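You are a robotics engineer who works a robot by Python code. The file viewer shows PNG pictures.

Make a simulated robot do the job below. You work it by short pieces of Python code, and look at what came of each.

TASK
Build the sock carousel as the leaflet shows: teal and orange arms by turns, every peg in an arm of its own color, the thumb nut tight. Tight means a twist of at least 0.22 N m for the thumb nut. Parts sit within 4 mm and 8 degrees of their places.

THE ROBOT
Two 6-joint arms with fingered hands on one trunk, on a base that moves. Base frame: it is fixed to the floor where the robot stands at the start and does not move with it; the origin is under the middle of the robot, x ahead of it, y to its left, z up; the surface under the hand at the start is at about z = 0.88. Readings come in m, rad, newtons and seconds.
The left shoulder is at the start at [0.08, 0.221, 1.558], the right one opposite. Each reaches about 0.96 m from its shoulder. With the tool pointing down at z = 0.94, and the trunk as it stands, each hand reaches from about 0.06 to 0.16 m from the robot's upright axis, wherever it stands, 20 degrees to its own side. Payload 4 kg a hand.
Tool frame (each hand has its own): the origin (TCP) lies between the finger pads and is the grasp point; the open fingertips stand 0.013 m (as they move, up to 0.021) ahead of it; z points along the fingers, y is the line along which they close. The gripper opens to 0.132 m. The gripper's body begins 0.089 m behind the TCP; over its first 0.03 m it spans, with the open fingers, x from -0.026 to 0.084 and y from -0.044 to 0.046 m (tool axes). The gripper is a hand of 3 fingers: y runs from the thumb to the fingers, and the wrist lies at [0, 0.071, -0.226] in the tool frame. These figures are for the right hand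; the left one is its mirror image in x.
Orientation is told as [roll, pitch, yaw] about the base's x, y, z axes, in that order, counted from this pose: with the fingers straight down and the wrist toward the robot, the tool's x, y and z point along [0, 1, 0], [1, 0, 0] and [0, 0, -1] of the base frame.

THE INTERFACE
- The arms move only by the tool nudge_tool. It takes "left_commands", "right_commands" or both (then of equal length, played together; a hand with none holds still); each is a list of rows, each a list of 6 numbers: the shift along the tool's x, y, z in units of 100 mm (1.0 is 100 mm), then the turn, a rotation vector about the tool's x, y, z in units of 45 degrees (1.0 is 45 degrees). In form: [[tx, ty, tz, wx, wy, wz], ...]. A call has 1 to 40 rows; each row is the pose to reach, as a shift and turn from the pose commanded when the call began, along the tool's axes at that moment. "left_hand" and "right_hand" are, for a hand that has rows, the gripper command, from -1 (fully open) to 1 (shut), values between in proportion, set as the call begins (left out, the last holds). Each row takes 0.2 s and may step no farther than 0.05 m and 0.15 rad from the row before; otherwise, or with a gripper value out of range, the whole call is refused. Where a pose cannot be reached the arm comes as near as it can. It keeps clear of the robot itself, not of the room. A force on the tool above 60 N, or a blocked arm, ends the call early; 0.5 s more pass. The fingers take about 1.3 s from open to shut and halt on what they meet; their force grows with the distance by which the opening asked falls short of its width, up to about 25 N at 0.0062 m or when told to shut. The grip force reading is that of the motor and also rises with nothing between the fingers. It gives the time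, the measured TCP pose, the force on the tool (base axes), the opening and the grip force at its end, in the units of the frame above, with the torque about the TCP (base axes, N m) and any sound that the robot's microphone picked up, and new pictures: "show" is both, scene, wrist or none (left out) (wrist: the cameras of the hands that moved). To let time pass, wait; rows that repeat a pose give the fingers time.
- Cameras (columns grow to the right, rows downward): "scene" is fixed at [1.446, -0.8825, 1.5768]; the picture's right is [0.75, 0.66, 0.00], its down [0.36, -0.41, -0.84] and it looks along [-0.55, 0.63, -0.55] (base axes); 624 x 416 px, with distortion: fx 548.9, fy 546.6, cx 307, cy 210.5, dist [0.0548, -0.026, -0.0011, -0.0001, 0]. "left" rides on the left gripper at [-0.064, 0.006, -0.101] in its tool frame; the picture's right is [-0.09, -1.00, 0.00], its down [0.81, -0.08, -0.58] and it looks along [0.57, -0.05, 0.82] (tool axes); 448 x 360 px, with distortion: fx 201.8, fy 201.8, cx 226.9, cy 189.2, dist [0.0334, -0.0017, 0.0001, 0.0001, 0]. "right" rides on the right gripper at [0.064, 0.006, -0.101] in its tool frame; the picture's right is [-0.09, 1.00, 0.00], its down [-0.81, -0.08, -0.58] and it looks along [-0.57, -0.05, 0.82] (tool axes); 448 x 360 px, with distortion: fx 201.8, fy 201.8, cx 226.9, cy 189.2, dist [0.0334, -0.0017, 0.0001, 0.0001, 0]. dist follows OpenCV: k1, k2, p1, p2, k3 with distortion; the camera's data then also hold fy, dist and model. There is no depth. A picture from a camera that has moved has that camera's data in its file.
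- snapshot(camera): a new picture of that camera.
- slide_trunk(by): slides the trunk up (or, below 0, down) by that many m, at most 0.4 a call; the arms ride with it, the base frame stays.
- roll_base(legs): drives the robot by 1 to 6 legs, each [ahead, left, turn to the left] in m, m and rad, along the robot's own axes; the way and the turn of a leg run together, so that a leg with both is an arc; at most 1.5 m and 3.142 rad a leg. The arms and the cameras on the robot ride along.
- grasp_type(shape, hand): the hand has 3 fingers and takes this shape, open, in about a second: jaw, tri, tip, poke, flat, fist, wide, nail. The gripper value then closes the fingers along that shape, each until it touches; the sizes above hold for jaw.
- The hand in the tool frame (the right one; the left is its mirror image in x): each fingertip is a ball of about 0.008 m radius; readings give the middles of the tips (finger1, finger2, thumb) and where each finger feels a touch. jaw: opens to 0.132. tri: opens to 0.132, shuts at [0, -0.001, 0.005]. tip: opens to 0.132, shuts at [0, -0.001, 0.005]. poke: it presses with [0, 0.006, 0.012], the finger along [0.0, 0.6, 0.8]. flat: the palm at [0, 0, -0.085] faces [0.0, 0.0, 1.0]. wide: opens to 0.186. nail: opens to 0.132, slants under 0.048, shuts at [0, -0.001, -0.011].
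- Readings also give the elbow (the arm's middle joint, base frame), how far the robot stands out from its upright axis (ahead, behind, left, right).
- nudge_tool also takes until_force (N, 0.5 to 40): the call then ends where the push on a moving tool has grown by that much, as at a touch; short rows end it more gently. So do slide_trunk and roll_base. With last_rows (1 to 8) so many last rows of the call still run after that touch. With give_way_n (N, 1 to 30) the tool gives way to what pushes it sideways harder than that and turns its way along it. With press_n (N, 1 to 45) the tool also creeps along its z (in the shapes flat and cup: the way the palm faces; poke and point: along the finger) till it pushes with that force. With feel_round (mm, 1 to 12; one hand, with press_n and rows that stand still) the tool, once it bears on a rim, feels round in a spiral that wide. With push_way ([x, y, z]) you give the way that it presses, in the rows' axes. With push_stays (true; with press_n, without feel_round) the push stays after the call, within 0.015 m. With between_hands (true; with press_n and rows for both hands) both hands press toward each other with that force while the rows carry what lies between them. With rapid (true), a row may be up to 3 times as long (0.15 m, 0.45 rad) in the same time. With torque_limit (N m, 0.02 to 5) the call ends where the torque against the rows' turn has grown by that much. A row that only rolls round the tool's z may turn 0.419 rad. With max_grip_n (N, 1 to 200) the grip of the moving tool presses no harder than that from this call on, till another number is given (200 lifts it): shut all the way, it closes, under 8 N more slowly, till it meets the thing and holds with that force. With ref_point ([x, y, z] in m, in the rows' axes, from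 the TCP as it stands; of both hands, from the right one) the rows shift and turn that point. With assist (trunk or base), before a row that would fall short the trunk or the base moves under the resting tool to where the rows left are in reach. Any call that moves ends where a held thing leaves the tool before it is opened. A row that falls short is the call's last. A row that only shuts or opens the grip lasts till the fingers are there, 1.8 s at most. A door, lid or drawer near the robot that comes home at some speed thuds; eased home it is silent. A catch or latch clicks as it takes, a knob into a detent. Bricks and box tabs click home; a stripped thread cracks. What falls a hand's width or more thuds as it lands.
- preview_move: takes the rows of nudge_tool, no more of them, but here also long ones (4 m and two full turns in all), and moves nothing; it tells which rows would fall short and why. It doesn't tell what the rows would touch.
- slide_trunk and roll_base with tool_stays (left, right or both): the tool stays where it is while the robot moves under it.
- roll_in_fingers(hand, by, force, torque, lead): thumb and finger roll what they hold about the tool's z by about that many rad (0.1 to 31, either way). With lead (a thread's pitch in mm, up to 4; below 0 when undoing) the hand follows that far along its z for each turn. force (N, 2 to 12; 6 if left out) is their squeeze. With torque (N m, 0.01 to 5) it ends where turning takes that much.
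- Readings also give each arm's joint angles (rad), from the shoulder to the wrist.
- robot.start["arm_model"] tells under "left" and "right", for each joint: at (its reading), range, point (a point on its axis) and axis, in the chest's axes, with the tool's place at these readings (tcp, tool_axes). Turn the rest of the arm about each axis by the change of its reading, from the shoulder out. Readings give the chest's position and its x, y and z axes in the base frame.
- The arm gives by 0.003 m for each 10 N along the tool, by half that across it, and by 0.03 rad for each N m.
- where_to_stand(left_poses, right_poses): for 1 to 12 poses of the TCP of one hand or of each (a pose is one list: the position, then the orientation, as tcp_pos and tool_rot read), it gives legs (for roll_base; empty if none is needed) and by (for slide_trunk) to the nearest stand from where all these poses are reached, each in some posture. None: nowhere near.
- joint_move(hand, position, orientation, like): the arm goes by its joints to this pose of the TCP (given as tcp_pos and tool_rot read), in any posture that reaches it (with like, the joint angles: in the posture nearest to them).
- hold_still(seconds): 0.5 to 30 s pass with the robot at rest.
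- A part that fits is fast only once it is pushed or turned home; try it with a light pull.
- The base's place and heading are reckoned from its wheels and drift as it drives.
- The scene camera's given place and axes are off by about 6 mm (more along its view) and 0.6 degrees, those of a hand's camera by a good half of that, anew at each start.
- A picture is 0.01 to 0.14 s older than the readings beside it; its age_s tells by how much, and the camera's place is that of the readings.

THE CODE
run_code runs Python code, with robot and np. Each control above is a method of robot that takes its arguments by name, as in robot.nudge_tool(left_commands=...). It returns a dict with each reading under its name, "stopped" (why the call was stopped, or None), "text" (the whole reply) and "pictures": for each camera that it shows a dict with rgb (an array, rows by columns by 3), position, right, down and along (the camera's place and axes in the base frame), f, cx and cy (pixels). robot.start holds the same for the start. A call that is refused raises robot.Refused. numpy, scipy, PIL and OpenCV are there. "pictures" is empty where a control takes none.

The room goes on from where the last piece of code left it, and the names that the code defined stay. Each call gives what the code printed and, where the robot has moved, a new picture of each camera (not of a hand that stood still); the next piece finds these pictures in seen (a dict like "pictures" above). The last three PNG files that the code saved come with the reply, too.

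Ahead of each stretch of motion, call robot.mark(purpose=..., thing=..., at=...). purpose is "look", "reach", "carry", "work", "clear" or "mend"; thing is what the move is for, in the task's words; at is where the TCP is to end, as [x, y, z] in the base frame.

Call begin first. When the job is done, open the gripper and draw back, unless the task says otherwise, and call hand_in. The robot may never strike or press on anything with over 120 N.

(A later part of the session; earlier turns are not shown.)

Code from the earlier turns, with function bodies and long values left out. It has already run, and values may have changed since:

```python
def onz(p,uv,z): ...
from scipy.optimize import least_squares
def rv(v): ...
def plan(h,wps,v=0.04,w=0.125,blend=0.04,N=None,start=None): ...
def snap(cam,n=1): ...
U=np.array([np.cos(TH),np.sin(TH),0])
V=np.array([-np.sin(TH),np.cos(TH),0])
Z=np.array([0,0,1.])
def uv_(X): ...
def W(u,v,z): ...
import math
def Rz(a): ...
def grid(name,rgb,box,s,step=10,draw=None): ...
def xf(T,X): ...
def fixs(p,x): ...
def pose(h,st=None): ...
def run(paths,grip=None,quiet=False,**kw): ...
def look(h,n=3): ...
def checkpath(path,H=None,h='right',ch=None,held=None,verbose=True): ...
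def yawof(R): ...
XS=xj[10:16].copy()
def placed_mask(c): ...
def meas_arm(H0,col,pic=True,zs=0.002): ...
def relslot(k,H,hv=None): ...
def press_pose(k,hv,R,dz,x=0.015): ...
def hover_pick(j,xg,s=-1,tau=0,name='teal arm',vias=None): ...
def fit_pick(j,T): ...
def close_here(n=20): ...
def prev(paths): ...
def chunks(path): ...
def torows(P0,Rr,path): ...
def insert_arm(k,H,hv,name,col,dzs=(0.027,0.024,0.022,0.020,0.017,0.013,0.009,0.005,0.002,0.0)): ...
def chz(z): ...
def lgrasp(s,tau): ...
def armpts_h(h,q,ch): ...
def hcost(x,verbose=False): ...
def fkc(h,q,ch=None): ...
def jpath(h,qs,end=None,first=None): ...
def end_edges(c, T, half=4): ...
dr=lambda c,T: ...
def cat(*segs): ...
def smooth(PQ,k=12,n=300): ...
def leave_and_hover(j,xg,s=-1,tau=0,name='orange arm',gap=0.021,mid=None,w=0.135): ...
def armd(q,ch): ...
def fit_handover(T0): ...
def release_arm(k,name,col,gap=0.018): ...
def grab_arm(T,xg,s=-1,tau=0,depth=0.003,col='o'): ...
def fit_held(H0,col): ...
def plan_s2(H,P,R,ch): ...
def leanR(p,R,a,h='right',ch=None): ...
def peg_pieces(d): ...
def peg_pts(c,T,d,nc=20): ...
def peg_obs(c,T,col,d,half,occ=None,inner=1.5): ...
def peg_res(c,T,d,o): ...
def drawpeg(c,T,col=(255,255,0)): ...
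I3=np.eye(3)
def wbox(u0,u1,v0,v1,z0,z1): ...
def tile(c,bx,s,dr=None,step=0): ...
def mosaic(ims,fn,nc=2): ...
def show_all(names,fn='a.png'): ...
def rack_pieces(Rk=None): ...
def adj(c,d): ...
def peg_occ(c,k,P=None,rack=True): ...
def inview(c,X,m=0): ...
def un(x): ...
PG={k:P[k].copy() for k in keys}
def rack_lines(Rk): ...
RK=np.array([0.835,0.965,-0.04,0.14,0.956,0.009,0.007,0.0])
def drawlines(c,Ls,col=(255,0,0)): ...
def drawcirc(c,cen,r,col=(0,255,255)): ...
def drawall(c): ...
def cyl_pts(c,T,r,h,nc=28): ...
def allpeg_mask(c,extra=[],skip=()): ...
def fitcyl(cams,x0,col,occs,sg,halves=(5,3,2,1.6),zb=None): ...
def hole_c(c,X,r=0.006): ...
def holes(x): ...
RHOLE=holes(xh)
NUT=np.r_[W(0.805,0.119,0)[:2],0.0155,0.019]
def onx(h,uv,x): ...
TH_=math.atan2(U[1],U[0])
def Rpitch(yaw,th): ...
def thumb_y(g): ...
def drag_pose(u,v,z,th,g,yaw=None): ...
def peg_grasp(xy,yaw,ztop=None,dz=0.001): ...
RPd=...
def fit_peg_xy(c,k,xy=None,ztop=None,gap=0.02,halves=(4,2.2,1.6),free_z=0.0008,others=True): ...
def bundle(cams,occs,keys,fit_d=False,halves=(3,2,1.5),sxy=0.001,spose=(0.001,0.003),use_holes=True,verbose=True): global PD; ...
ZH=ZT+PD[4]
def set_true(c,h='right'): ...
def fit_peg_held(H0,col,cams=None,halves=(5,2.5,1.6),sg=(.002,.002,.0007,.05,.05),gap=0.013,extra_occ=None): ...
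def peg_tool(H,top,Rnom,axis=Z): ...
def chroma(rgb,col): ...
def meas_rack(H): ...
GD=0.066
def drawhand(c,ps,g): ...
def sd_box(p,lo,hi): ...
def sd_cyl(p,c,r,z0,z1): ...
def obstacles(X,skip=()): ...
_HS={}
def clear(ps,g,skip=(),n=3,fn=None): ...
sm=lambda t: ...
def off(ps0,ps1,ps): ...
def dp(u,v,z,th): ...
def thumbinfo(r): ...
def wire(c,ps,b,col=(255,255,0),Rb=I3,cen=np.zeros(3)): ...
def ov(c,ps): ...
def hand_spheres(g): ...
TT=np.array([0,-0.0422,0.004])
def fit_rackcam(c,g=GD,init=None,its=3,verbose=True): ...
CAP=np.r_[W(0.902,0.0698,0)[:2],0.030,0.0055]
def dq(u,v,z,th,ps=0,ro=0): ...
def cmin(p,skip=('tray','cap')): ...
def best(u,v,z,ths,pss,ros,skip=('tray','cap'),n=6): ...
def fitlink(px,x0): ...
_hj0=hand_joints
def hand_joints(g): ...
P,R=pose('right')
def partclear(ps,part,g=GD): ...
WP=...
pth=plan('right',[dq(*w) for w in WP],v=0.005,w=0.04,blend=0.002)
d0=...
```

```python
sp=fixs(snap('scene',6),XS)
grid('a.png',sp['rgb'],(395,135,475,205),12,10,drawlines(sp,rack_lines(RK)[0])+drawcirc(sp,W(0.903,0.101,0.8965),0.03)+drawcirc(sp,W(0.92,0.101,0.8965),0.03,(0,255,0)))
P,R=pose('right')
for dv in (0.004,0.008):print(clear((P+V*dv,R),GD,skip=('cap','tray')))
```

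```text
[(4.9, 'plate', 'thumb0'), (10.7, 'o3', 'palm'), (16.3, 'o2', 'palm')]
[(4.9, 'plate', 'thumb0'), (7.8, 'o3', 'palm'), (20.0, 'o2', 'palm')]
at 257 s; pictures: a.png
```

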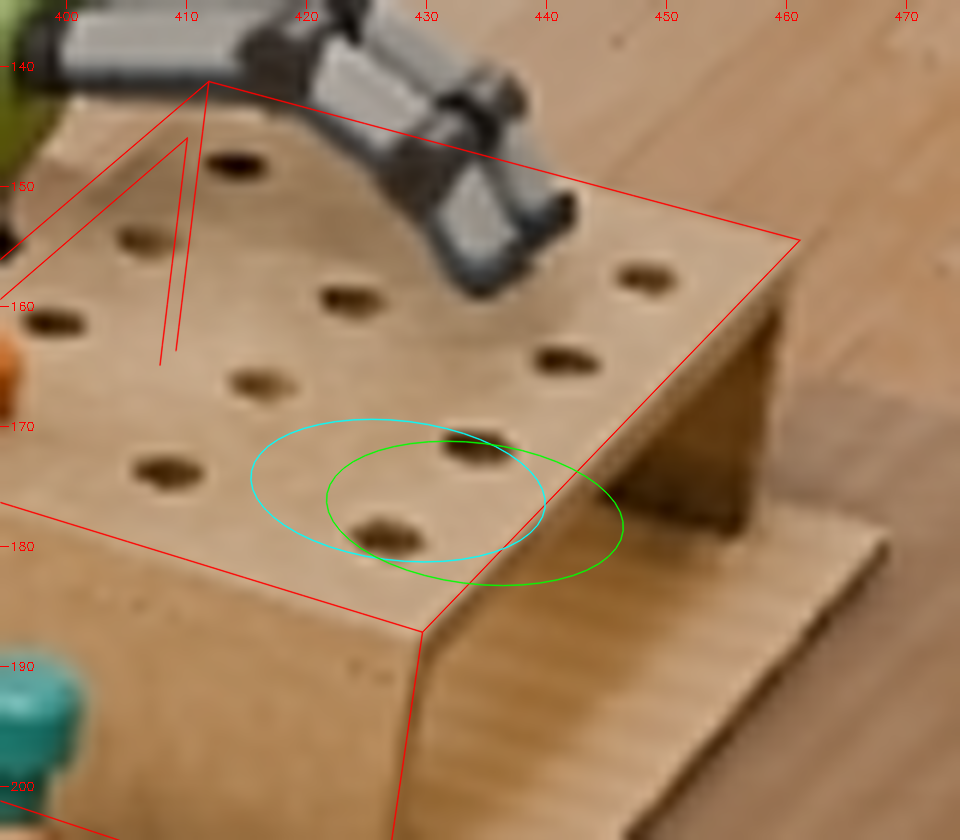

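```python
P,R=pose('right')
pth=[(P+V*dv,R) for dv in (0.001,0.002,0.003,0.004,0.005,0.006,0.007)]
r=run({'right':pth},until_force=2);thumbinfo(r)
sp=fixs(snap('scene',6),XS)
grid('a.png',sp['rgb'],(395,135,475,205),8,10,drawcirc(sp,W(0.903,0.101,0.8965),0.03))
```

```text
t 258.8 stopped: stopped in row 5 (right hand): the force on the tool changed by as much as was asked; the commanded pose now lies on the row's line, as far along as the tool got
  right [0.8975 0.1828 0.9396] err mm [ 1.8 -5.6  0. ] rot [-0.003  0.001  0.003] F [-0.1, -2.1, -0.4] M [-0.11, 0.02, 0.05] gap 0.0658 gf 0.1 q [ 0.26  0.42  0.88 -0.47 -0.95  0.98] zc 1.5353
  {'right_touch': [None, None, [0.0078, -0.0435, 0.002]], "right joints allow a turn about the tool's z of": [1.222, -0.698], 'stopped in row 5 (right hand)': "the force on the tool changed by as much as was asked; the commanded pose now lies on the row's line, as far along as the tool got"}
thumb [0.9051 0.069  0.8984] [ 0.0006 -0.0417  0.0054] F uvz [-0.3624 -2.0709 -0.4   ]
touch [0.9011 0.076  0.8977] offset uvz mm [-4.   7.1 -0.7] norm 0.0082
at 259 s; pictures: scene, a.png
```

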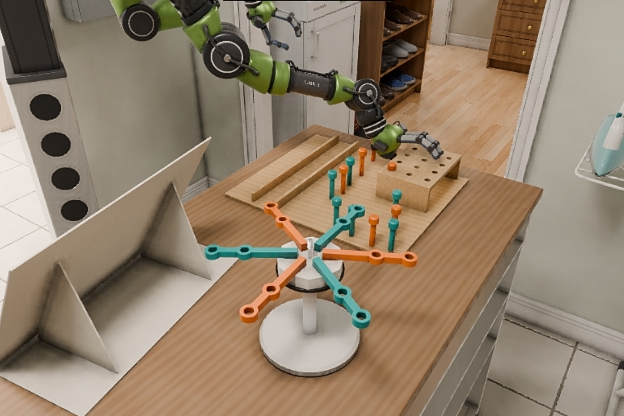

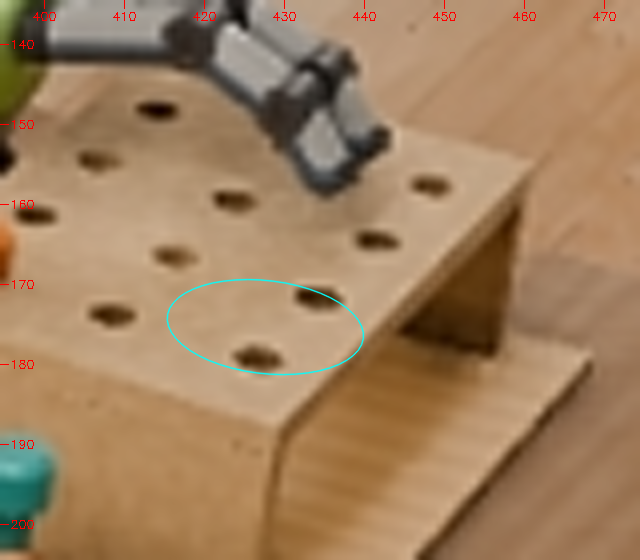

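```python
def roll_path(d0,d1,th0,th1,ps0,ps1,step=0.004):
    P,R=pose('right');t=uv_(P+R@TT);n=int(np.ceil(2*(d1-d0)/step));o=[];b=dq(*t,th0,ps0,0);RR_=0.0385
    lat=lambda d:RR_-math.sqrt(RR_**2-max(d,0)**2) if th0>68 else RR_-math.sqrt(RR_**2-d*d)
    for s in np.r_[0.4/n,np.arange(1,n+1)/n]:
        d=d0+(d1-d0)*s;p=dq(t[0]-2*(d-d0),t[1]+lat(d)-lat(d0),t[2]+0.0005*s,th0+(th1-th0)*s,ps0+(ps1-ps0)*s,0)
        Rn=p[1]@b[1].T@R;o.append((p[0]+p[1]@TT-Rn@TT,Rn))
    return o
P,R=pose('right');pth=roll_path(-0.004,0.016,71.5,66,1.5,3)
print([clear(p,GD,skip=('cap','tray'),n=1)[0] for p in pth])
r=run({'right':pth},press_n=2.5,push_way=[float(v) for v in R.T@V]);thumbinfo(r)
c=look('right');cc,d0=fit_rackcam(c,init=d0)
grid('a.png',cc['rgb'],(0,0,300,360),3,20,drawlines(cc,rack_lines(RK)[0])+drawcirc(cc,W(0.881,0.101,0.8965),0.03))
```

```text
[(4.9, 'plate', 'thumb0'), (6.3, 'plate', 'thumb0'), (9.0, 'plate', 'thumb0'), (8.9, 'o3', 'palm'), (7.7, 'o3', 'palm'), (6.6, 'o3', 'palm'), (5.7, 'o3', 'palm'), (4.9, 'o3', 'palm'), (4.4, 'o3', 'palm'), (4.0, 'o3', 'palm'), (2.5, 'o3', 'palm')]
t 261.5 stopped: None
  right [0.8613 0.1862 0.9408] err mm [0.1 4.  1.8] rot [ 0.009 -0.002 -0.006] F [0.3, -0.2, 0.0] M [0.0, -0.02, 0.01] gap 0.0655 gf 0.0 q [ 0.22  0.35  1.05 -0.36 -1.09  0.9 ] zc 1.5353
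  {"right joints allow a turn about the tool's z of": [1.396, -1.222]}
thumb [0.8653 0.0766 0.9005] [ 0.0004 -0.0419  0.0049] F uvz [ 0.2726 -0.236   0.    ]
cam fix uvz mm [-1.4 -1.6  1.3] [2.6 1.5 1. ] 11 res 0.696
at 262 s; pictures: scene, right, a.png
```

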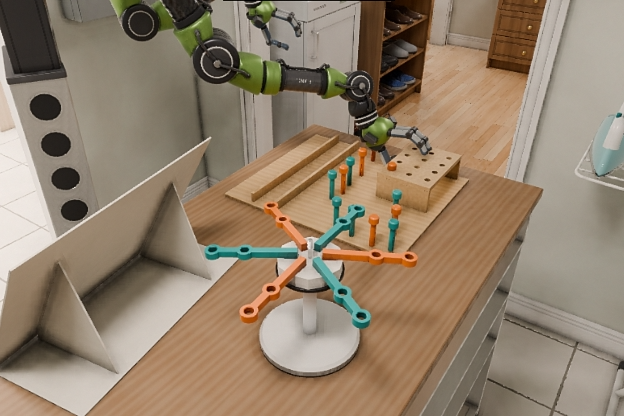

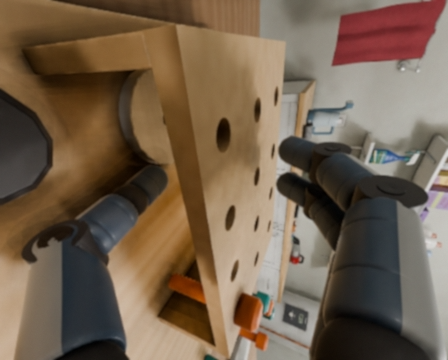

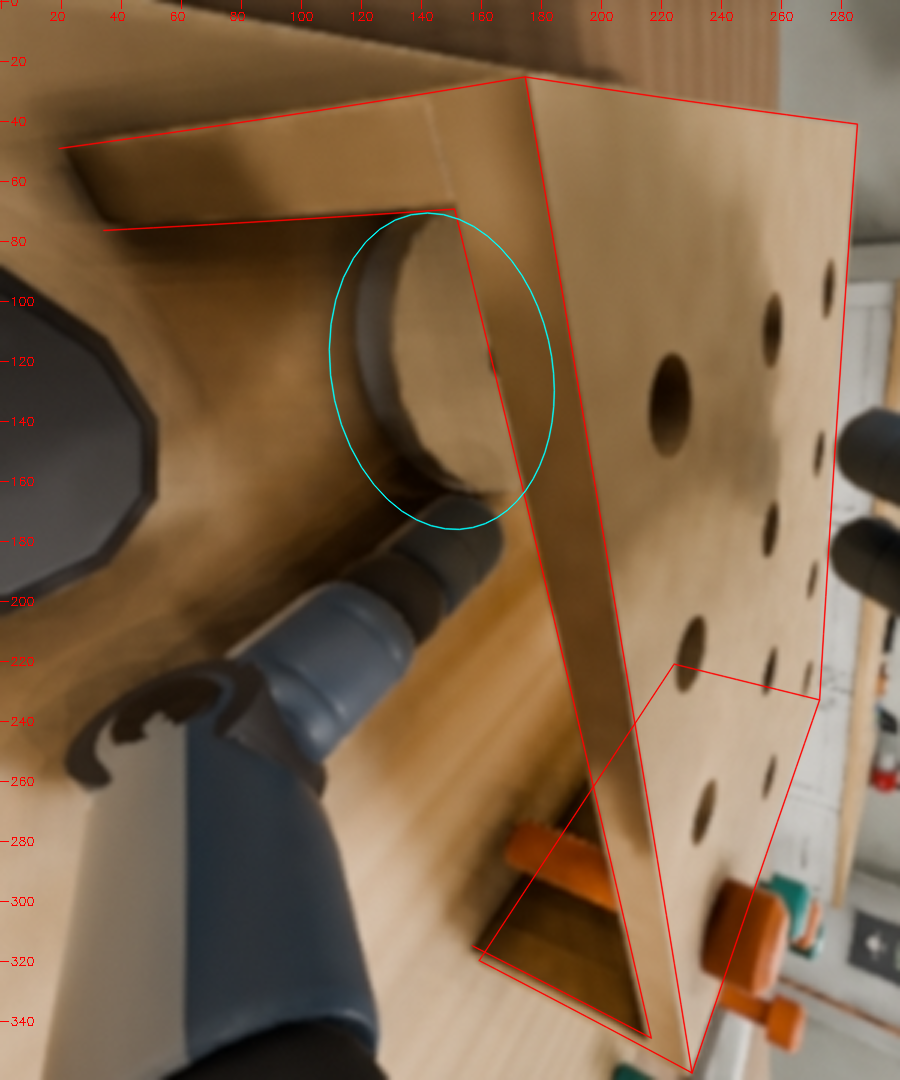

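```python
def cap_from_px(cc,pxs,z=0.8975,r=0.0295,x0=(0.89,0.1)):
    p=np.array([uv_(onz(cc,q,z))[:2] for q in pxs]);s=least_squares(lambda x:np.linalg.norm(p-x,axis=1)-r,x0);print('cap uv',s.x.round(4),(s.fun*1000).round(1));return s.x
cu=cap_from_px(cc,[(143,71),(134,88),(130.5,110),(132,130),(140,149),(155,162)])
print('hole',uv_(onz(cc,(165,120),0.8975)),'bottom rim',[uv_(onz(cc,q,0.890)) for q in [(119,110),(123,135),(122,87)]])
sp=fixs(snap('scene',6),XS)
grid('a.png',sp['rgb'],(325,110,425,200),9,10,sum([drawpeg(sp,(np.r_[PG[k],ZH],I3)) for k in('o2','o3','t2')],[]))
```

```text
cap uv [0.8928 0.1026] [ 0.5 -0.4 -0.5  0.3  0.5 -0.3]
hole [0.8902 0.1033 0.8975] bottom rim [array([0.8655, 0.1143, 0.89  ]), array([0.8625, 0.1018, 0.89  ]), array([0.8722, 0.1244, 0.89  ])]
at 262 s; pictures: a.png
```

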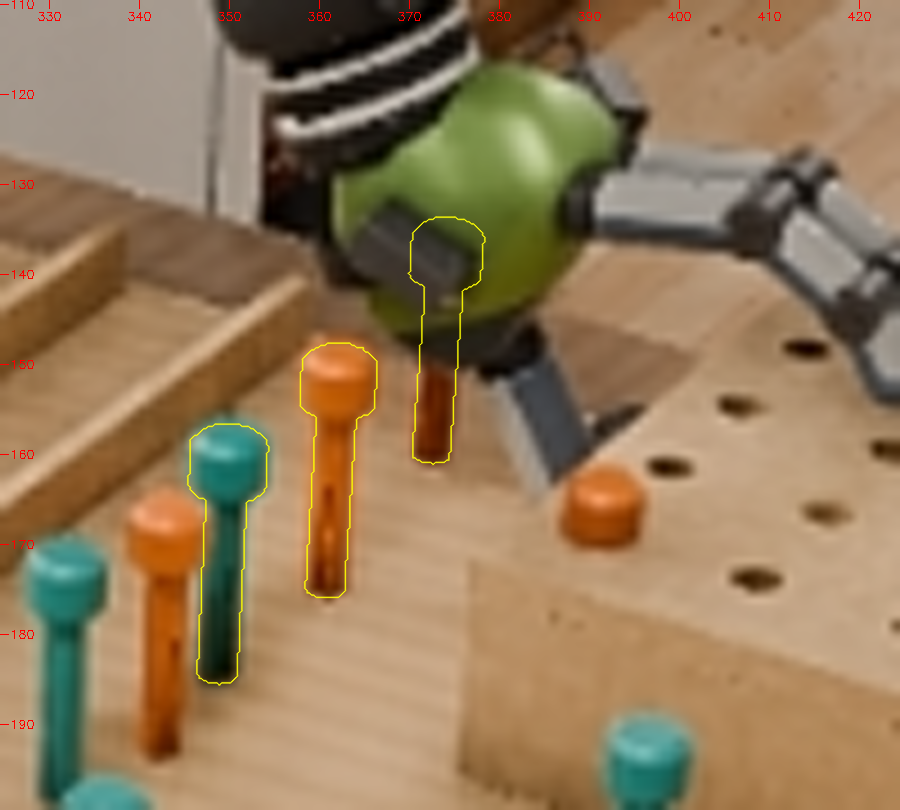

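```python
CAP=np.r_[W(*cu,0)[:2],0.0295,0.0065]
def seat_thumb(ut,th,ps,vs=0.0625,ve=0.073,z=0.8997,first=None):
    P,R=pose('right');t=uv_(P+R@TT)
    th0=np.degrees(math.acos(-R[2,2]))
    WP=[(t[0],vs,z+0.001,th0,ps-3,0),(ut,vs,z,th,ps-2.5,0)]
    pth=plan('right',[dq(*w) for w in WP],v=0.007,w=0.04,blend=0.006)
    pth+=[dq(ut,v,z,th,ps-2.5*(ve-v)/(ve-vs),0) for v in np.arange(vs+0.002,ve+1e-6,0.0015)]
    print(len(pth),[clear(p,GD,skip=('cap','tray'),n=1)[0] for p in pth]);return pth
pth=seat_thumb(0.906,71.5,5)
if checkpath(pth) and prev({'right':pth}) and min(cmin(p) for p in pth)>1.5:
    r=run({'right':pth},until_force=2);thumbinfo(r)
```

```text
15 [(1.3, 'o3', 'palm'), (5.6, 'o3', 'palm'), (3.8, 'o2', 'palm'), (4.1, 'o2', 'palm'), (3.9, 'o2', 'palm'), (4.0, 'o2', 'palm'), (5.3, 'o2', 'palm'), (3.0, 'plate', 'thumb0'), (1.8, 'plate', 'thumb0'), (1.8, 'plate', 'thumb0'), (1.8, 'plate', 'thumb0'), (1.7, 'plate', 'thumb0'), (1.7, 'plate', 'thumb0'), (1.7, 'plate', 'thumb0'), (1.7, 'plate', 'thumb0')]
rows 15 margin 0.86 D 0.679 leaf(hand) 0.469 leaf(arm) 0.303 elbowz 1.08 dq 0.03 q end [ 0.27  0.41  0.9  -0.44 -0.92  0.9 ]
at 262 s; pictures: scene
```

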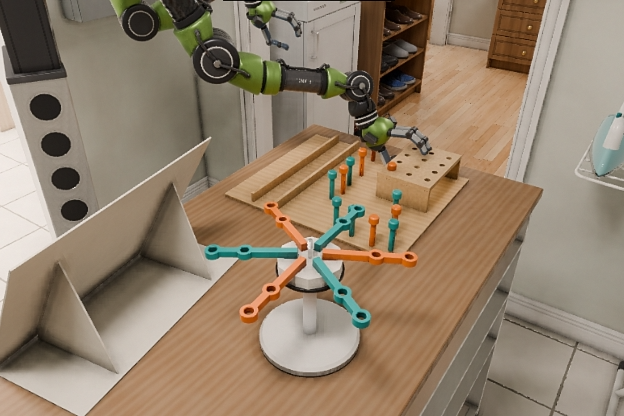

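```python
pth=seat_thumb(0.905,71.5,3,vs=0.063)
if checkpath(pth) and prev({'right':pth}) and min(cmin(p) for p in pth[1:])>2:
    r=run({'right':pth},until_force=2);thumbinfo(r)
```

```text
15 [(0.6, 'o3', 'palm'), (3.3, 'o3', 'palm'), (6.5, 'o3', 'palm'), (7.0, 'o3', 'palm'), (8.2, 'o3', 'palm'), (8.4, 'o2', 'palm'), (7.0, 'plate', 'thumb0'), (3.8, 'plate', 'thumb0'), (2.5, 'plate', 'thumb0'), (2.5, 'plate', 'thumb0'), (2.5, 'plate', 'thumb0'), (2.5, 'plate', 'thumb0'), (2.5, 'plate', 'thumb0'), (2.5, 'plate', 'thumb0'), (2.4, 'plate', 'thumb0')]
rows 15 margin 0.84 D 0.682 leaf(hand) 0.475 leaf(arm) 0.306 elbowz 1.08 dq 0.03 q end [ 0.26  0.42  0.87 -0.46 -0.93  0.95]
t 265.5 stopped: stopped in row 15 (right hand): the force on the tool changed by as much as was asked; the commanded pose now lies on the row's line, as far along as the tool got
  right [0.8977 0.1845 0.9394] err mm [-0.6 -2.6 -1.6] rot [-0.007  0.004 -0.001] F [0.0, -2.5, 0.4] M [-0.1, 0.03, 0.08] gap 0.0656 gf 0.0 q [ 0.26  0.41  0.9  -0.46 -0.94  0.95] zc 1.5353
  {'right_touch': [None, None, [0.0077, -0.0488, -0.0081]], "right joints allow a turn about the tool's z of": [1.222, -0.873], 'stopped in row 15 (right hand)': "the force on the tool changed by as much as was asked; the commanded pose now lies on the row's line, as far along as the tool got"}
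thumb [0.9047 0.0692 0.8988] [-0.0006 -0.0414  0.0045] F uvz [-0.3133 -2.4803  0.4   ]
touch [0.89   0.0768 0.8958] offset uvz mm [-14.7   7.6  -3. ] norm 0.0168
at 266 s; pictures: scene, right
```

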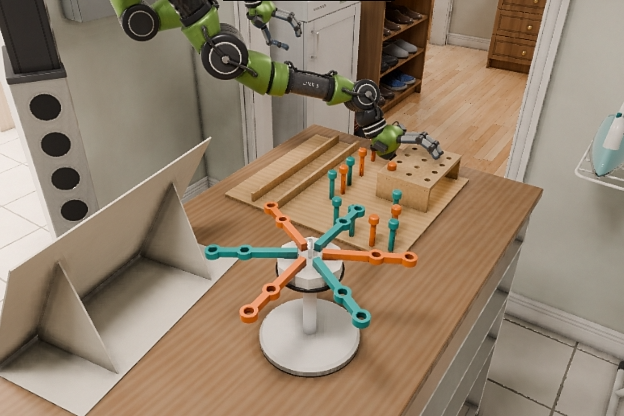

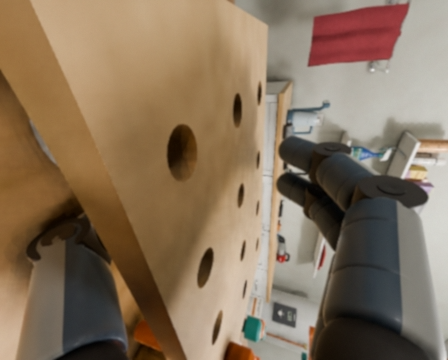

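```python
P,R=pose('right');pth=roll_path(-0.0147,0.002,71.5,68,3,4.5)
print([clear(p,GD,skip=('cap','tray'),n=1)[0] for p in pth])
if min(cmin(p) for p in pth)>2.5:
    r=run({'right':pth},press_n=2.5,push_way=[float(v) for v in R.T@V]);thumbinfo(r)
    c=look('right');cc,d0=fit_rackcam(c,init=d0)
    grid('a.png',cc['rgb'],(0,0,300,300),3,20,drawlines(cc,rack_lines(RK)[0])+drawcirc(cc,W(0.875,0.1026,0.8975),0.0295))
```

```text
[(4.7, 'plate', 'thumb0'), (6.0, 'plate', 'thumb0'), (8.6, 'plate', 'thumb0'), (9.2, 'o2', 'palm'), (8.3, 'o2', 'palm'), (7.7, 'o2', 'palm'), (7.3, 'o2', 'palm'), (7.0, 'o3', 'palm'), (6.8, 'o3', 'palm'), (6.3, 'o2', 'palm')]
t 268.1 stopped: None
  right [0.8654 0.1807 0.9387] err mm [-1.5 -0.4 -0.5] rot [ 0.003 -0.002  0.004] F [-0.2, -2.6, 0.1] M [-0.11, 0.0, 0.03] gap 0.0658 gf 0.0 q [ 0.23  0.33  1.06 -0.38 -1.04  0.87] zc 1.5353
  {'right_touch': [None, None, [0.0072, -0.0445, 0.0062]], "right joints allow a turn about the tool's z of": [1.396, -1.396]}
thumb [0.8688 0.0693 0.899 ] [-0.0003 -0.0415  0.0034] F uvz [-0.5243 -2.5544  0.1   ]
touch [0.8697 0.0769 0.8951] offset uvz mm [ 0.9  7.6 -3.9] norm 0.0085
cam fix uvz mm [-1.  -1.5  2.8] [1.7 2.8 1. ] 11 res 0.75
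at 268 s; pictures: scene, right, a.png
```

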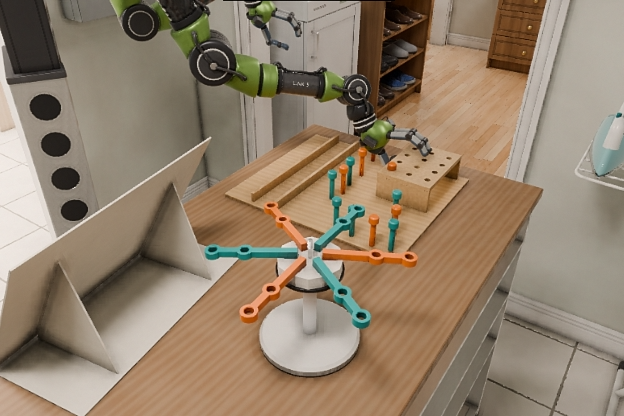

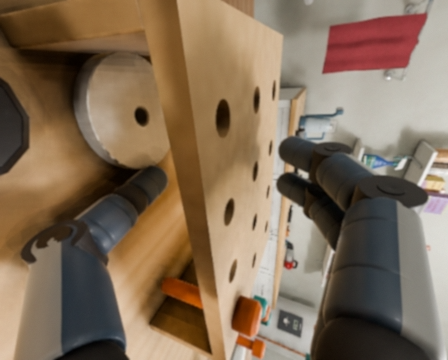

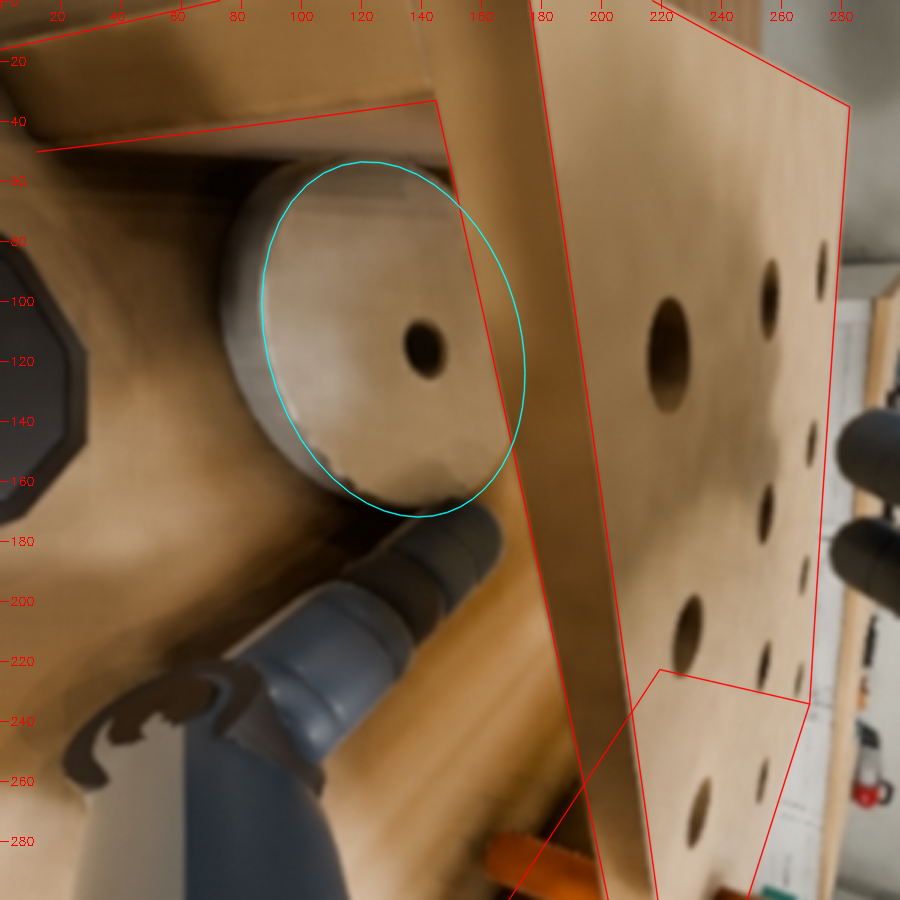

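```python
cu=cap_from_px(cc,[(120,54),(97,68),(88,95),(91,125),(106,152),(130,167),(160,160)],r=0.029);print('hole',uv_(onz(cc,(141,116),0.8975)))
CAP=np.r_[W(*cu,0)[:2],0.029,0.0065]
pth=seat_thumb(0.903,71.5,3,vs=0.062,ve=0.072)
if checkpath(pth) and prev({'right':pth}) and min(cmin(p) for p in pth)>2:
    r=run({'right':pth},until_force=2);thumbinfo(r)
```

```text
cap uv [0.8752 0.1034] [-0.6 -0.4 -0.1  0.3  0.3 -0.5 -0.6]
hole [0.8751 0.104  0.8975]
14 [(5.4, 'o2', 'palm'), (5.7, 'o2', 'palm'), (6.2, 'o2', 'palm'), (7.1, 'o2', 'palm'), (6.9, 'o2', 'palm'), (7.7, 'o2', 'palm'), (5.5, 'plate', 'thumb0'), (3.9, 'plate', 'thumb0'), (3.9, 'plate', 'thumb0'), (3.9, 'plate', 'thumb0'), (3.9, 'plate', 'thumb0'), (3.9, 'plate', 'thumb0'), (3.9, 'plate', 'thumb0'), (3.9, 'plate', 'thumb0')]
rows 14 margin 0.85 D 0.680 leaf(hand) 0.471 leaf(arm) 0.304 elbowz 1.08 dq 0.04 q end [ 0.26  0.41  0.89 -0.45 -0.93  0.95]
t 272.2 stopped: stopped in row 14 (right hand): the force on the tool changed by as much as was asked; the commanded pose now lies on the row's line, as far along as the tool got
  right [0.8978 0.1844 0.9433] err mm [ 1.5 -1.4  2.4] rot [-0.003  0.004 -0.004] F [0.3, -1.6, 1.5] M [-0.04, 0.04, 0.06] gap 0.0656 gf 0.0 q [ 0.26  0.41  0.91 -0.45 -0.95  0.94] zc 1.5353
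  {'right_touch': [None, None, [0.0078, -0.0555, -0.0221]], "right joints allow a turn about the tool's z of": [1.222, -0.873], 'stopped in row 14 (right hand)': "the force on the tool changed by as much as was asked; the commanded pose now lies on the row's line, as far along as the tool got"}
thumb [0.9038 0.0696 0.903 ] [-0.0003 -0.0415  0.0034] F uvz [ 0.0971 -1.625   1.5   ]
touch [0.8748 0.0763 0.8979] offset uvz mm [-29.    6.8  -5.1] norm 0.0302
at 272 s; pictures: scene, right
```

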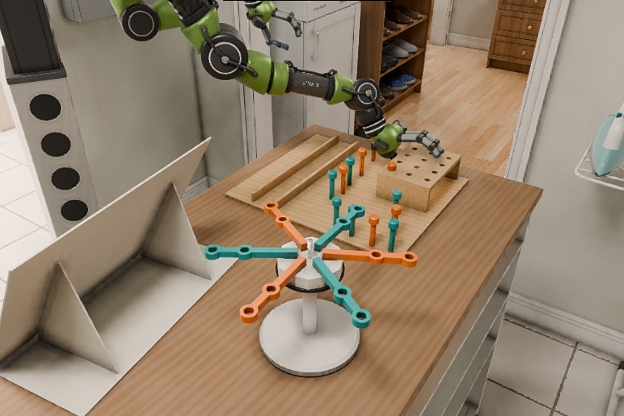

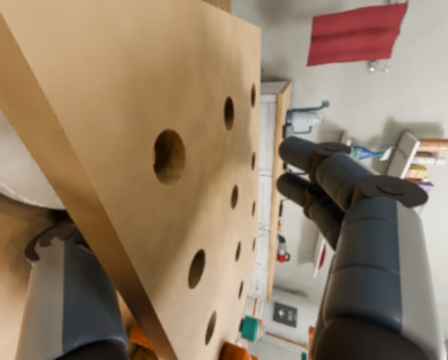

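```python
P,R=pose('right');t=uv_(P+R@TT);b=dq(*t,71.5,3,0);pth=[]
def rel(p):Rn=p[1]@b[1].T@R;return (p[0]+p[1]@TT-Rn@TT,Rn)
pth=[rel(dq(t[0]-0.001,t[1]-0.0008,t[2]-0.0012,71.5,3,0))]
for s in np.arange(1,14)/13:
    pth.append(rel(dq(t[0]-0.001-0.055*s,t[1]-0.001+0.0015*min(1,s*3),t[2]-0.0022,np.interp(s,[0,0.3,1],[71.5,70.5,63]),3+1.5*s,0)))
print([clear(p,GD,skip=('cap','tray'),n=1)[0] for p in pth])
if min(cmin(p) for p in pth)>2.5:
    r=run({'right':pth},press_n=2.5,push_way=[float(v) for v in R.T@V]);thumbinfo(r)
    c=look('right');cc,d0=fit_rackcam(c,init=d0)
    grid('a.png',cc['rgb'],(0,0,300,300),3,20,drawlines(cc,rack_lines(RK)[0])+drawcirc(cc,W(0.848,0.1034,0.8975),0.029)+drawcirc(cc,np.r_[NUT[:2],0.91],0.0155,(0,255,0)))
```

```text
[(2.7, 'plate', 'thumb0'), (6.4, 'plate', 'thumb0'), (9.5, 'plate', 'thumb0'), (8.4, 'o3', 'palm'), (6.7, 'o3', 'palm'), (6.0, 'o3', 'palm'), (5.6, 'o3', 'palm'), (5.6, 'o3', 'palm'), (5.9, 'o3', 'palm'), (5.4, 'o3', 'palm'), (4.9, 'o3', 'palm'), (4.7, 'o3', 'palm'), (4.7, 'o3', 'palm'), (5.1, 'o3', 'palm')]
t 275.6 stopped: None
  right [0.8479 0.1775 0.9387] err mm [-0.1 -1.9 -0.6] rot [ 0.003 -0.004 -0.004] F [0.1, -2.9, -0.6] M [-0.14, -0.03, 0.06] gap 0.0658 gf 0.1 q [ 0.22  0.31  1.12 -0.3  -1.15  0.85] zc 1.5328
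  {'right_touch': [None, None, [0.0074, -0.0438, 0.0039]], "right joints allow a turn about the tool's z of": [1.571, -1.745]}
thumb [0.8477 0.0684 0.9001] [-0.0003 -0.0415  0.0034] F uvz [-0.2643 -2.8897 -0.6   ]
touch [0.8466 0.0761 0.8978] offset uvz mm [-1.1  7.6 -2.3] norm 0.0081
cam fix uvz mm [-1.6 -1.9  0.8] [1.9 2.5 3.8] 9 res 0.756
at 276 s; pictures: scene, right, a.png
```

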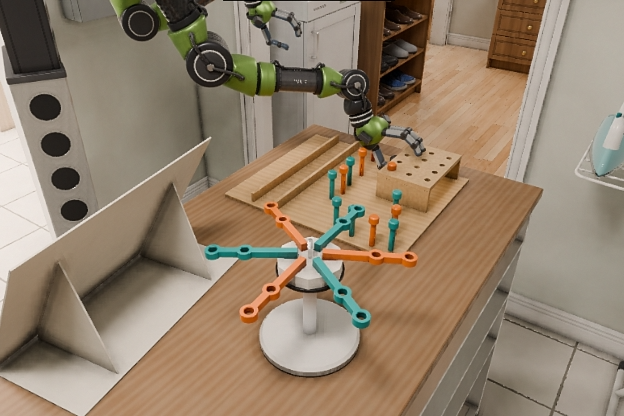

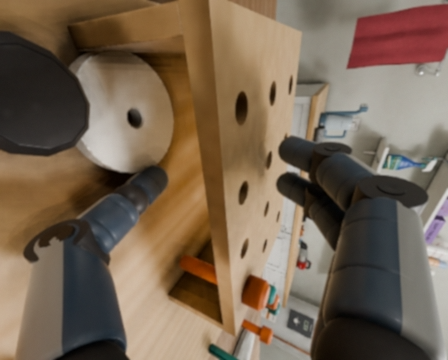

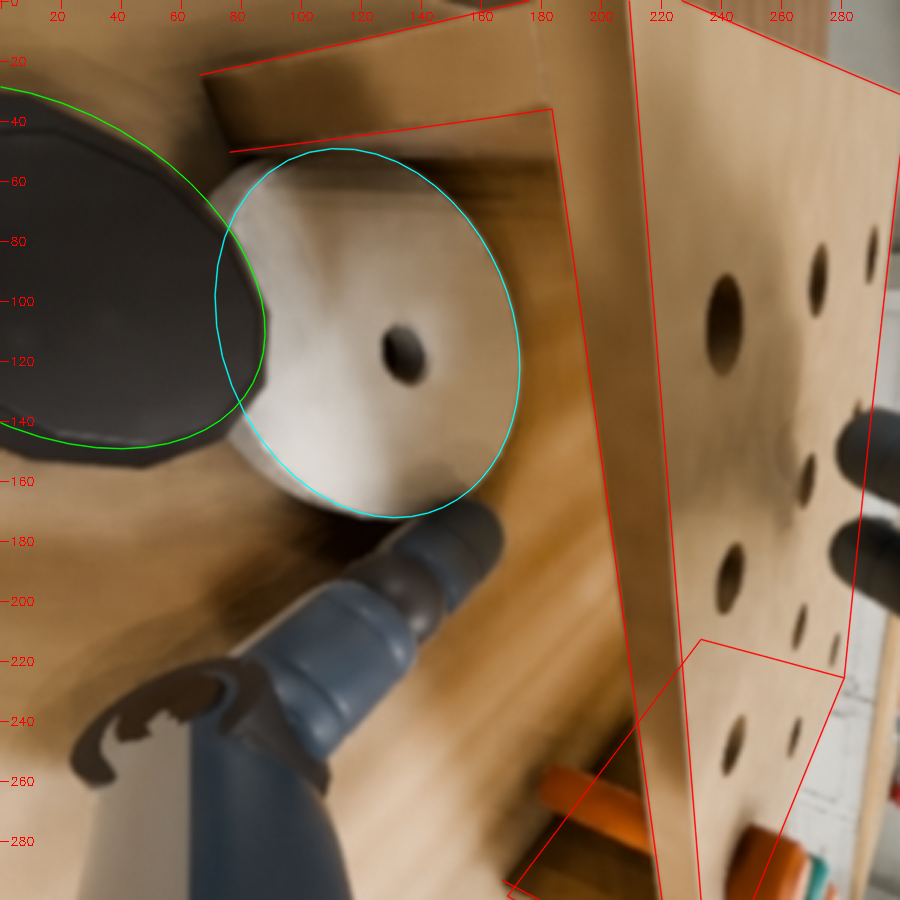

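```python
cu=cap_from_px(cc,[(170,100),(173,122),(168,150),(152,66),(110,168),(90,150),(125,53)],r=0.029,x0=(0.85,0.1));print('hole',uv_(onz(cc,(134.5,118),0.8975)))
CAP=np.r_[W(*cu,0)[:2],0.029,0.0065]
def dg(u,v,z,th,ps,ro,g):
    R=Rz(np.radians(ps))@rv(U*np.radians(ro))@Rpitch(TH_,np.radians(th));return W(u,v,z)-R@np.array([0,thumb_y(g),0.004]),R
def slant(g):J=hand_joints(g)[0];d=J[3]-J[1];return np.degrees(math.atan2(d[1],d[2]))
for g in (0.066,0.085):
    print('gap',g,'slant',slant(g).round(1))
    for z,dd in ((0.9005,0.044),(0.911,0.044)):
        for th in (52,56,60,64,68,72,76):
            u_,v_=cu+dd*np.array([math.cos(0.33),math.sin(0.33)])
            c_=clear(dg(u_,v_,z,th,19,0,g),g,skip=('tray',),n=4)
            if min(a for a,k,l in c_ if k!='cap')>-1:print(' ',round(u_,4),round(v_,4),z,th,c_)
```

```text
cap uv [0.8485 0.1028] [-0.  -0.4  0.5  1.3  0.6  0.2 -0.3]
hole [0.8478 0.1031 0.8975]
gap 0.066 slant 15.8
  0.8902 0.117 0.9005 64 [(-4.8, 'cap', 'thumb2'), (1.1, 'plate', 'thumb0'), (4.9, 'wall', 'thumb2'), (11.0, 'nut', 'thumb0')]
  0.8902 0.117 0.9005 68 [(-5.8, 'cap', 'thumb2'), (4.7, 'o3', 'palm'), (4.9, 'wall', 'thumb2'), (5.8, 'plate', 'thumb0')]
  0.8902 0.117 0.9005 72 [(-7.2, 'cap', 'thumb1'), (0.5, 'o3', 'palm'), (4.9, 'wall', 'thumb2'), (7.0, 'nut', 'thumb0')]
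  0.8902 0.117 0.911 68 [(0.1, 'plate', 'thumb0'), (4.7, 'cap', 'thumb2'), (4.9, 'wall', 'thumb2'), (9.7, 'o3', 'palm')]
  0.8902 0.117 0.911 72 [(3.3, 'cap', 'thumb1'), (3.4, 'o3', 'palm'), (4.3, 'plate', 'thumb0'), (4.9, 'wall', 'thumb2')]
  0.8902 0.117 0.911 76 [(-0.8, 'o3', 'palm'), (0.2, 'cap', 'thumb0'), (4.9, 'wall', 'thumb2'), (8.7, 'nut', 'thumb0')]
gap 0.085 slant 8.0
  0.8902 0.117 0.9005 68 [(-3.7, 'cap', 'thumb2'), (-0.5, 'plate', 'thumb0'), (4.9, 'wall', 'thumb2'), (10.4, 'o3', 'palm')]
  0.8902 0.117 0.9005 72 [(-4.8, 'cap', 'thumb2'), (4.0, 'o3', 'palm'), (4.0, 'plate', 'thumb0'), (4.9, 'wall', 'thumb2')]
  0.8902 0.117 0.9005 76 [(-5.9, 'cap', 'thumb2'), (-0.2, 'o3', 'palm'), (4.9, 'wall', 'thumb2'), (8.0, 'nut', 'thumb0')]
  0.8902 0.117 0.911 76 [(2.5, 'plate', 'thumb0'), (2.8, 'o3', 'palm'), (4.6, 'cap', 'thumb2'), (4.9, 'wall', 'thumb2')]
at 276 s; pictures: none, as the robot has not moved
```

```python
pth=seat_thumb(0.8925,72,3.5,vs=0.0615,ve=0.0725)
print([clear(p,GD,skip=('tray',),n=2) for p in pth[3:8]])
if checkpath(pth) and prev({'right':pth}) and min(cmin(p) for p in pth)>2:
    r=run({'right':pth},until_force=2);thumbinfo(r)
```

```text
16 [(6.4, 'o3', 'palm'), (7.3, 'o3', 'palm'), (6.4, 'o2', 'palm'), (4.9, 'o2', 'palm'), (4.4, 'o2', 'palm'), (4.8, 'o2', 'palm'), (4.4, 'o2', 'palm'), (4.4, 'o2', 'palm'), (4.6, 'o2', 'palm'), (5.6, 'o2', 'palm'), (6.3, 'o2', 'palm'), (7.1, 'o2', 'palm'), (7.8, 'o2', 'palm'), (8.5, 'o3', 'palm'), (7.9, 'o3', 'palm'), (7.2, 'o3', 'palm')]
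[[(3.2, 'cap', 'thumb2'), (4.9, 'o2', 'palm')], [(2.8, 'cap', 'thumb1'), (4.4, 'o2', 'palm')], [(2.7, 'cap', 'thumb1'), (4.8, 'o2', 'palm')], [(2.5, 'cap', 'thumb1'), (4.4, 'o2', 'palm')], [(2.4, 'cap', 'thumb1'), (4.4, 'o2', 'palm')]]
rows 16 margin 0.83 D 0.673 leaf(hand) 0.470 leaf(arm) 0.303 elbowz 1.08 dq 0.04 q end [ 0.25  0.38  0.95 -0.46 -0.95  0.95]
t 279.6 stopped: stopped in row 16 (right hand): the force on the tool changed by as much as was asked; the commanded pose now lies on the row's line, as far along as the tool got
  right [0.8858 0.183  0.9397] err mm [ 0.4 -2.5 -1.4] rot [-0.004  0.001 -0.007] F [0.2, -1.5, 1.7] M [-0.06, 0.03, 0.14] gap 0.0656 gf 0.0 q [ 0.24  0.37  0.95 -0.47 -0.95  0.96] zc 1.5348
  {'right_touch': [None, None, [0.0089, -0.0595, -0.0386]], "right joints allow a turn about the tool's z of": [1.222, -0.873], 'stopped in row 16 (right hand)': "the force on the tool changed by as much as was asked; the commanded pose now lies on the row's line, as far along as the tool got"}
thumb [0.8922 0.0696 0.8992] [-0.0003 -0.0415  0.0034] F uvz [ 0.0104 -1.5132  1.7   ]
touch [0.8462 0.0763 0.8951] offset uvz mm [-45.9   6.7  -4.1] norm 0.0466
at 280 s; pictures: scene, right
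```

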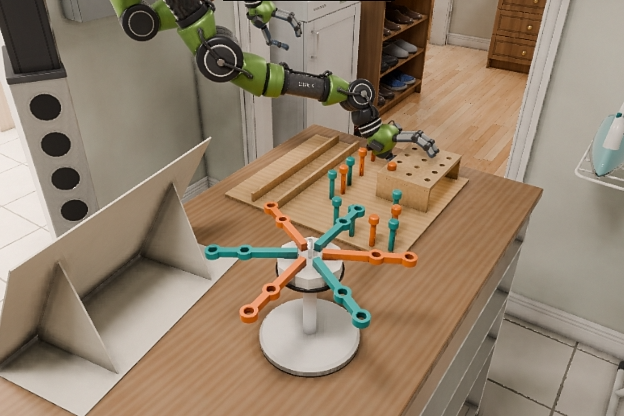

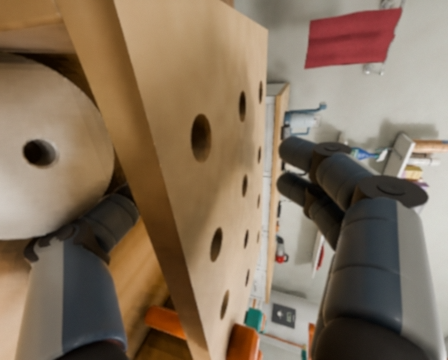

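```python
def stroke_rows(dus,dvs,ths,pss,th0,ps0,dz=0):
    P,R=pose('right');t=uv_(P+R@TT);b=dq(*t,th0,ps0,0);o=[]
    for du,dv,th,ps in zip(dus,dvs,ths,pss):
        p=dq(t[0]+du,t[1]+dv,t[2]+dz,th,ps,0);Rn=p[1]@b[1].T@R;o.append((p[0]+p[1]@TT-Rn@TT,Rn))
    return o
du=np.r_[0.0015,np.linspace(0.005,0.049,11)];gam=np.clip((du-0.027)/0.058,0,None)
pth=stroke_rows(-du,0.029*(1-np.cos(gam))+0.0008*du/0.049-0.0004,np.interp(du,[0,0.027,0.049],[72,70,66.5]),np.interp(du,[0,0.027,0.049],[3.5,4.5,6]),72,3.5,-0.0007)
print([clear(p,GD,skip=('cap','tray','nut'),n=1)[0] for p in pth]);P,R=pose('right')
if min(cmin(p,('cap','tray','nut')) for p in pth)>2.5:
    r=run({'right':pth},press_n=2.5,push_way=[float(v) for v in R.T@V]);thumbinfo(r)
    c=look('right');cc,d0=fit_rackcam(c,init=d0)
    grid('a.png',cc['rgb'],(0,0,300,300),3,20,drawlines(cc,rack_lines(RK)[0])+drawcirc(cc,W(0.8236,0.105,0.8975),0.029))
```

```text
[(7.8, 'o2', 'palm'), (7.2, 'o2', 'palm'), (6.0, 'o3', 'palm'), (5.3, 'o3', 'palm'), (4.8, 'o3', 'palm'), (4.8, 'o3', 'palm'), (4.5, 'o3', 'palm'), (4.0, 'o3', 'palm'), (3.6, 'o3', 'palm'), (3.5, 'o3', 'palm'), (3.5, 'o3', 'palm'), (3.6, 'o3', 'palm')]
t 282.5 stopped: None
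  right [0.8406 0.1805 0.9375] err mm [-0.  -0.1 -0.4] rot [ 0.007 -0.002  0.002] F [0.6, -0.5, -0.8] M [-0.06, 0.0, 0.02] gap 0.0656 gf 0.0 q [ 0.2   0.27  1.14 -0.35 -1.09  0.86] zc 1.5348
  {"right joints allow a turn about the tool's z of": [1.396, -1.745]}
thumb [0.8433 0.0722 0.8981] [-0.0003 -0.0415  0.0034] F uvz [ 0.5326 -0.5713 -0.8   ]
cam fix uvz mm [-0.8 -1.6  2.4] [-1.   1.9 -0.5] 9 res 0.63
at 282 s; pictures: scene, right, a.png
```

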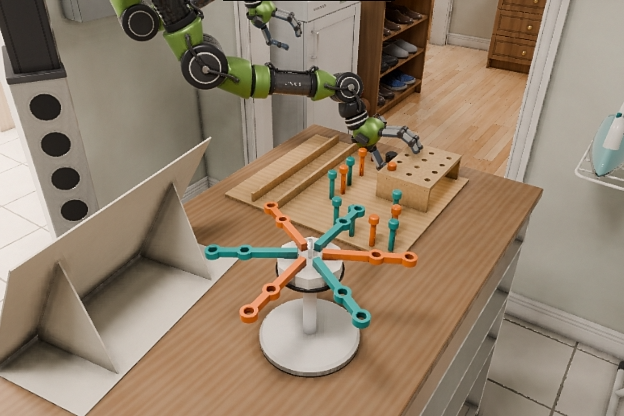

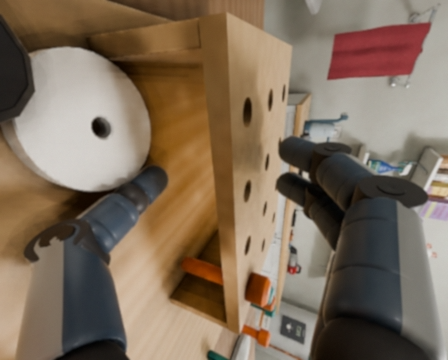

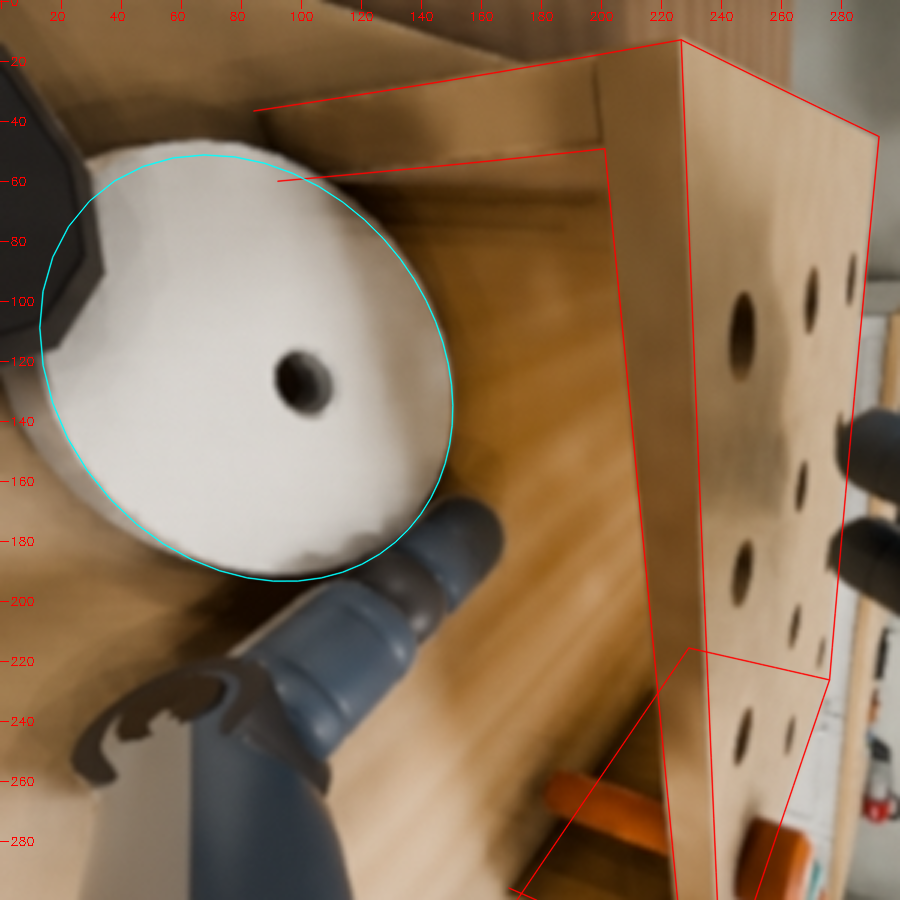

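```python
sp=fixs(snap('scene',6),XS)
print([uv_(onz(cc,q,0.907)) for q in [(34,91),(28,54),(18,116),(0,14)]])
grid('b.png',sp['rgb'],(350,125,420,185),12,10,drawcirc(sp,W(0.783,0.128,0.909),0.0155,(0,255,0))+drawcirc(sp,W(0.8236,0.106,0.8975),0.029))
s=np.linspace(0.1,1,8)
pth=stroke_rows(-0.017*s,0.0135*(0.6*s+0.4*s*s),66.5-5.5*s,6+7*s,66.5,6,0.0003)
print([clear(p,GD,skip=('cap','tray','nut'),n=1)[0] for p in pth])
```

```text
[array([0.8007, 0.1224, 0.907 ]), array([0.8036, 0.1316, 0.907 ]), array([0.7939, 0.1165, 0.907 ]), array([0.8017, 0.1398, 0.907 ])]
[(4.8, 'o3', 'palm'), (5.2, 'o3', 'palm'), (5.3, 'o3', 'palm'), (5.3, 'o3', 'palm'), (5.1, 'o3', 'palm'), (4.8, 'o3', 'palm'), (4.4, 'o3', 'palm'), (3.8, 'o3', 'palm')]
at 282 s; pictures: b.png
```

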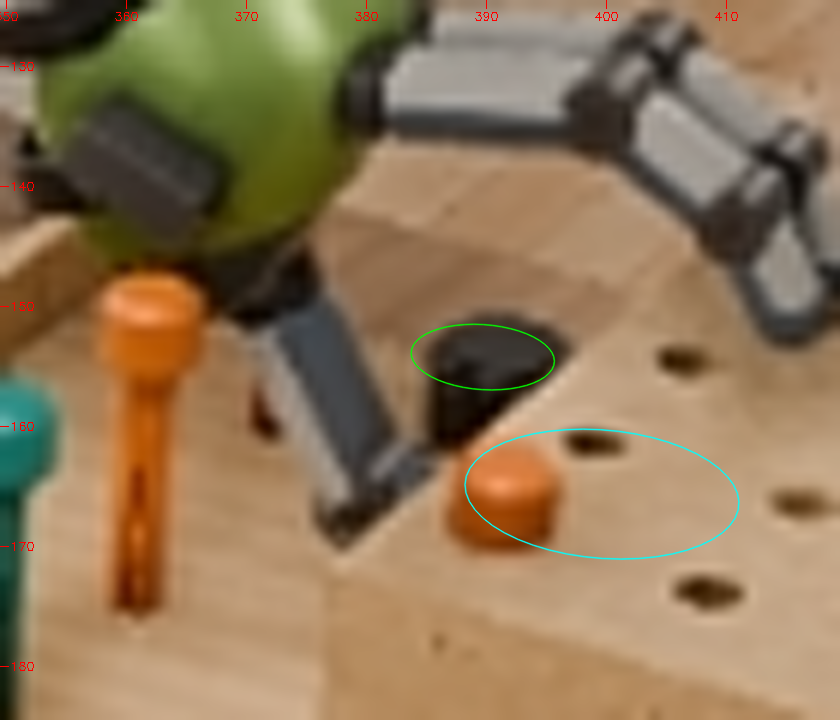

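```python
print([uv_(onz(RPd,q,0.890)) for q in [(347,2),(322,62),(295,128)]],[uv_(onz(cc,q,0.890)) for q in [(106,0),(160,18)]])
print(uv_(onz(sp,(391,154),0.909)))
```

```text
[array([0.7045, 0.1567, 0.89  ]), array([0.7517, 0.1553, 0.89  ]), array([0.8243, 0.1534, 0.89  ])] [array([0.8526, 0.1546, 0.89  ]), array([0.8887, 0.1538, 0.89  ])]
[0.7852 0.1311 0.909 ]
at 282 s; pictures: none, as the robot has not moved
```

```python
r=run({'right':pth},until_force=3);thumbinfo(r)
c=look('right');cc,d0=fit_rackcam(c,init=d0);sp=fixs(snap('scene',6),XS)
grid('a.png',cc['rgb'],(0,0,300,300),3,20,drawlines(cc,rack_lines(RK)[0])+drawcirc(cc,W(0.8105,0.117,0.8975),0.029))
grid('b.png',sp['rgb'],(350,125,420,185),10,10,drawcirc(sp,W(0.773,0.141,0.909),0.0155,(0,255,0))+drawcirc(sp,W(0.8105,0.117,0.8975),0.029))
```

```text
t 284.4 stopped: stopped in row 7 (right hand): the force on the tool changed by as much as was asked; the commanded pose now lies on the row's line, as far along as the tool got
  right [0.831  0.1853 0.938 ] err mm [ 5.9 -9.3  1.6] rot [ 0.005 -0.026 -0.041] F [0.1, -0.9, 0.8] M [-0.09, 0.03, 0.04] gap 0.0659 gf 0.1 q [ 0.22  0.26  1.19 -0.26 -1.15  0.72] zc 1.5348
  {'right_touch': [None, None, [0.0076, -0.0464, -0.0006]], "right joints allow a turn about the tool's z of": [1.571, -4.014], 'stopped in row 7 (right hand)': "the force on the tool changed by as much as was asked; the commanded pose now lies on the row's line, as far along as the tool got"}
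thumb [0.832  0.0764 0.8996] [-0.0003 -0.0415  0.0034] F uvz [-0.0136 -0.9054  0.8   ]
touch [0.8248 0.0831 0.8971] offset uvz mm [-7.1  6.7 -2.5] norm 0.0101
cam fix uvz mm [-1.   1.3  1.3] [-0.3  4.1 -3.9] 8 res 1.032
at 284 s; pictures: scene, right, a.png, b.png
```

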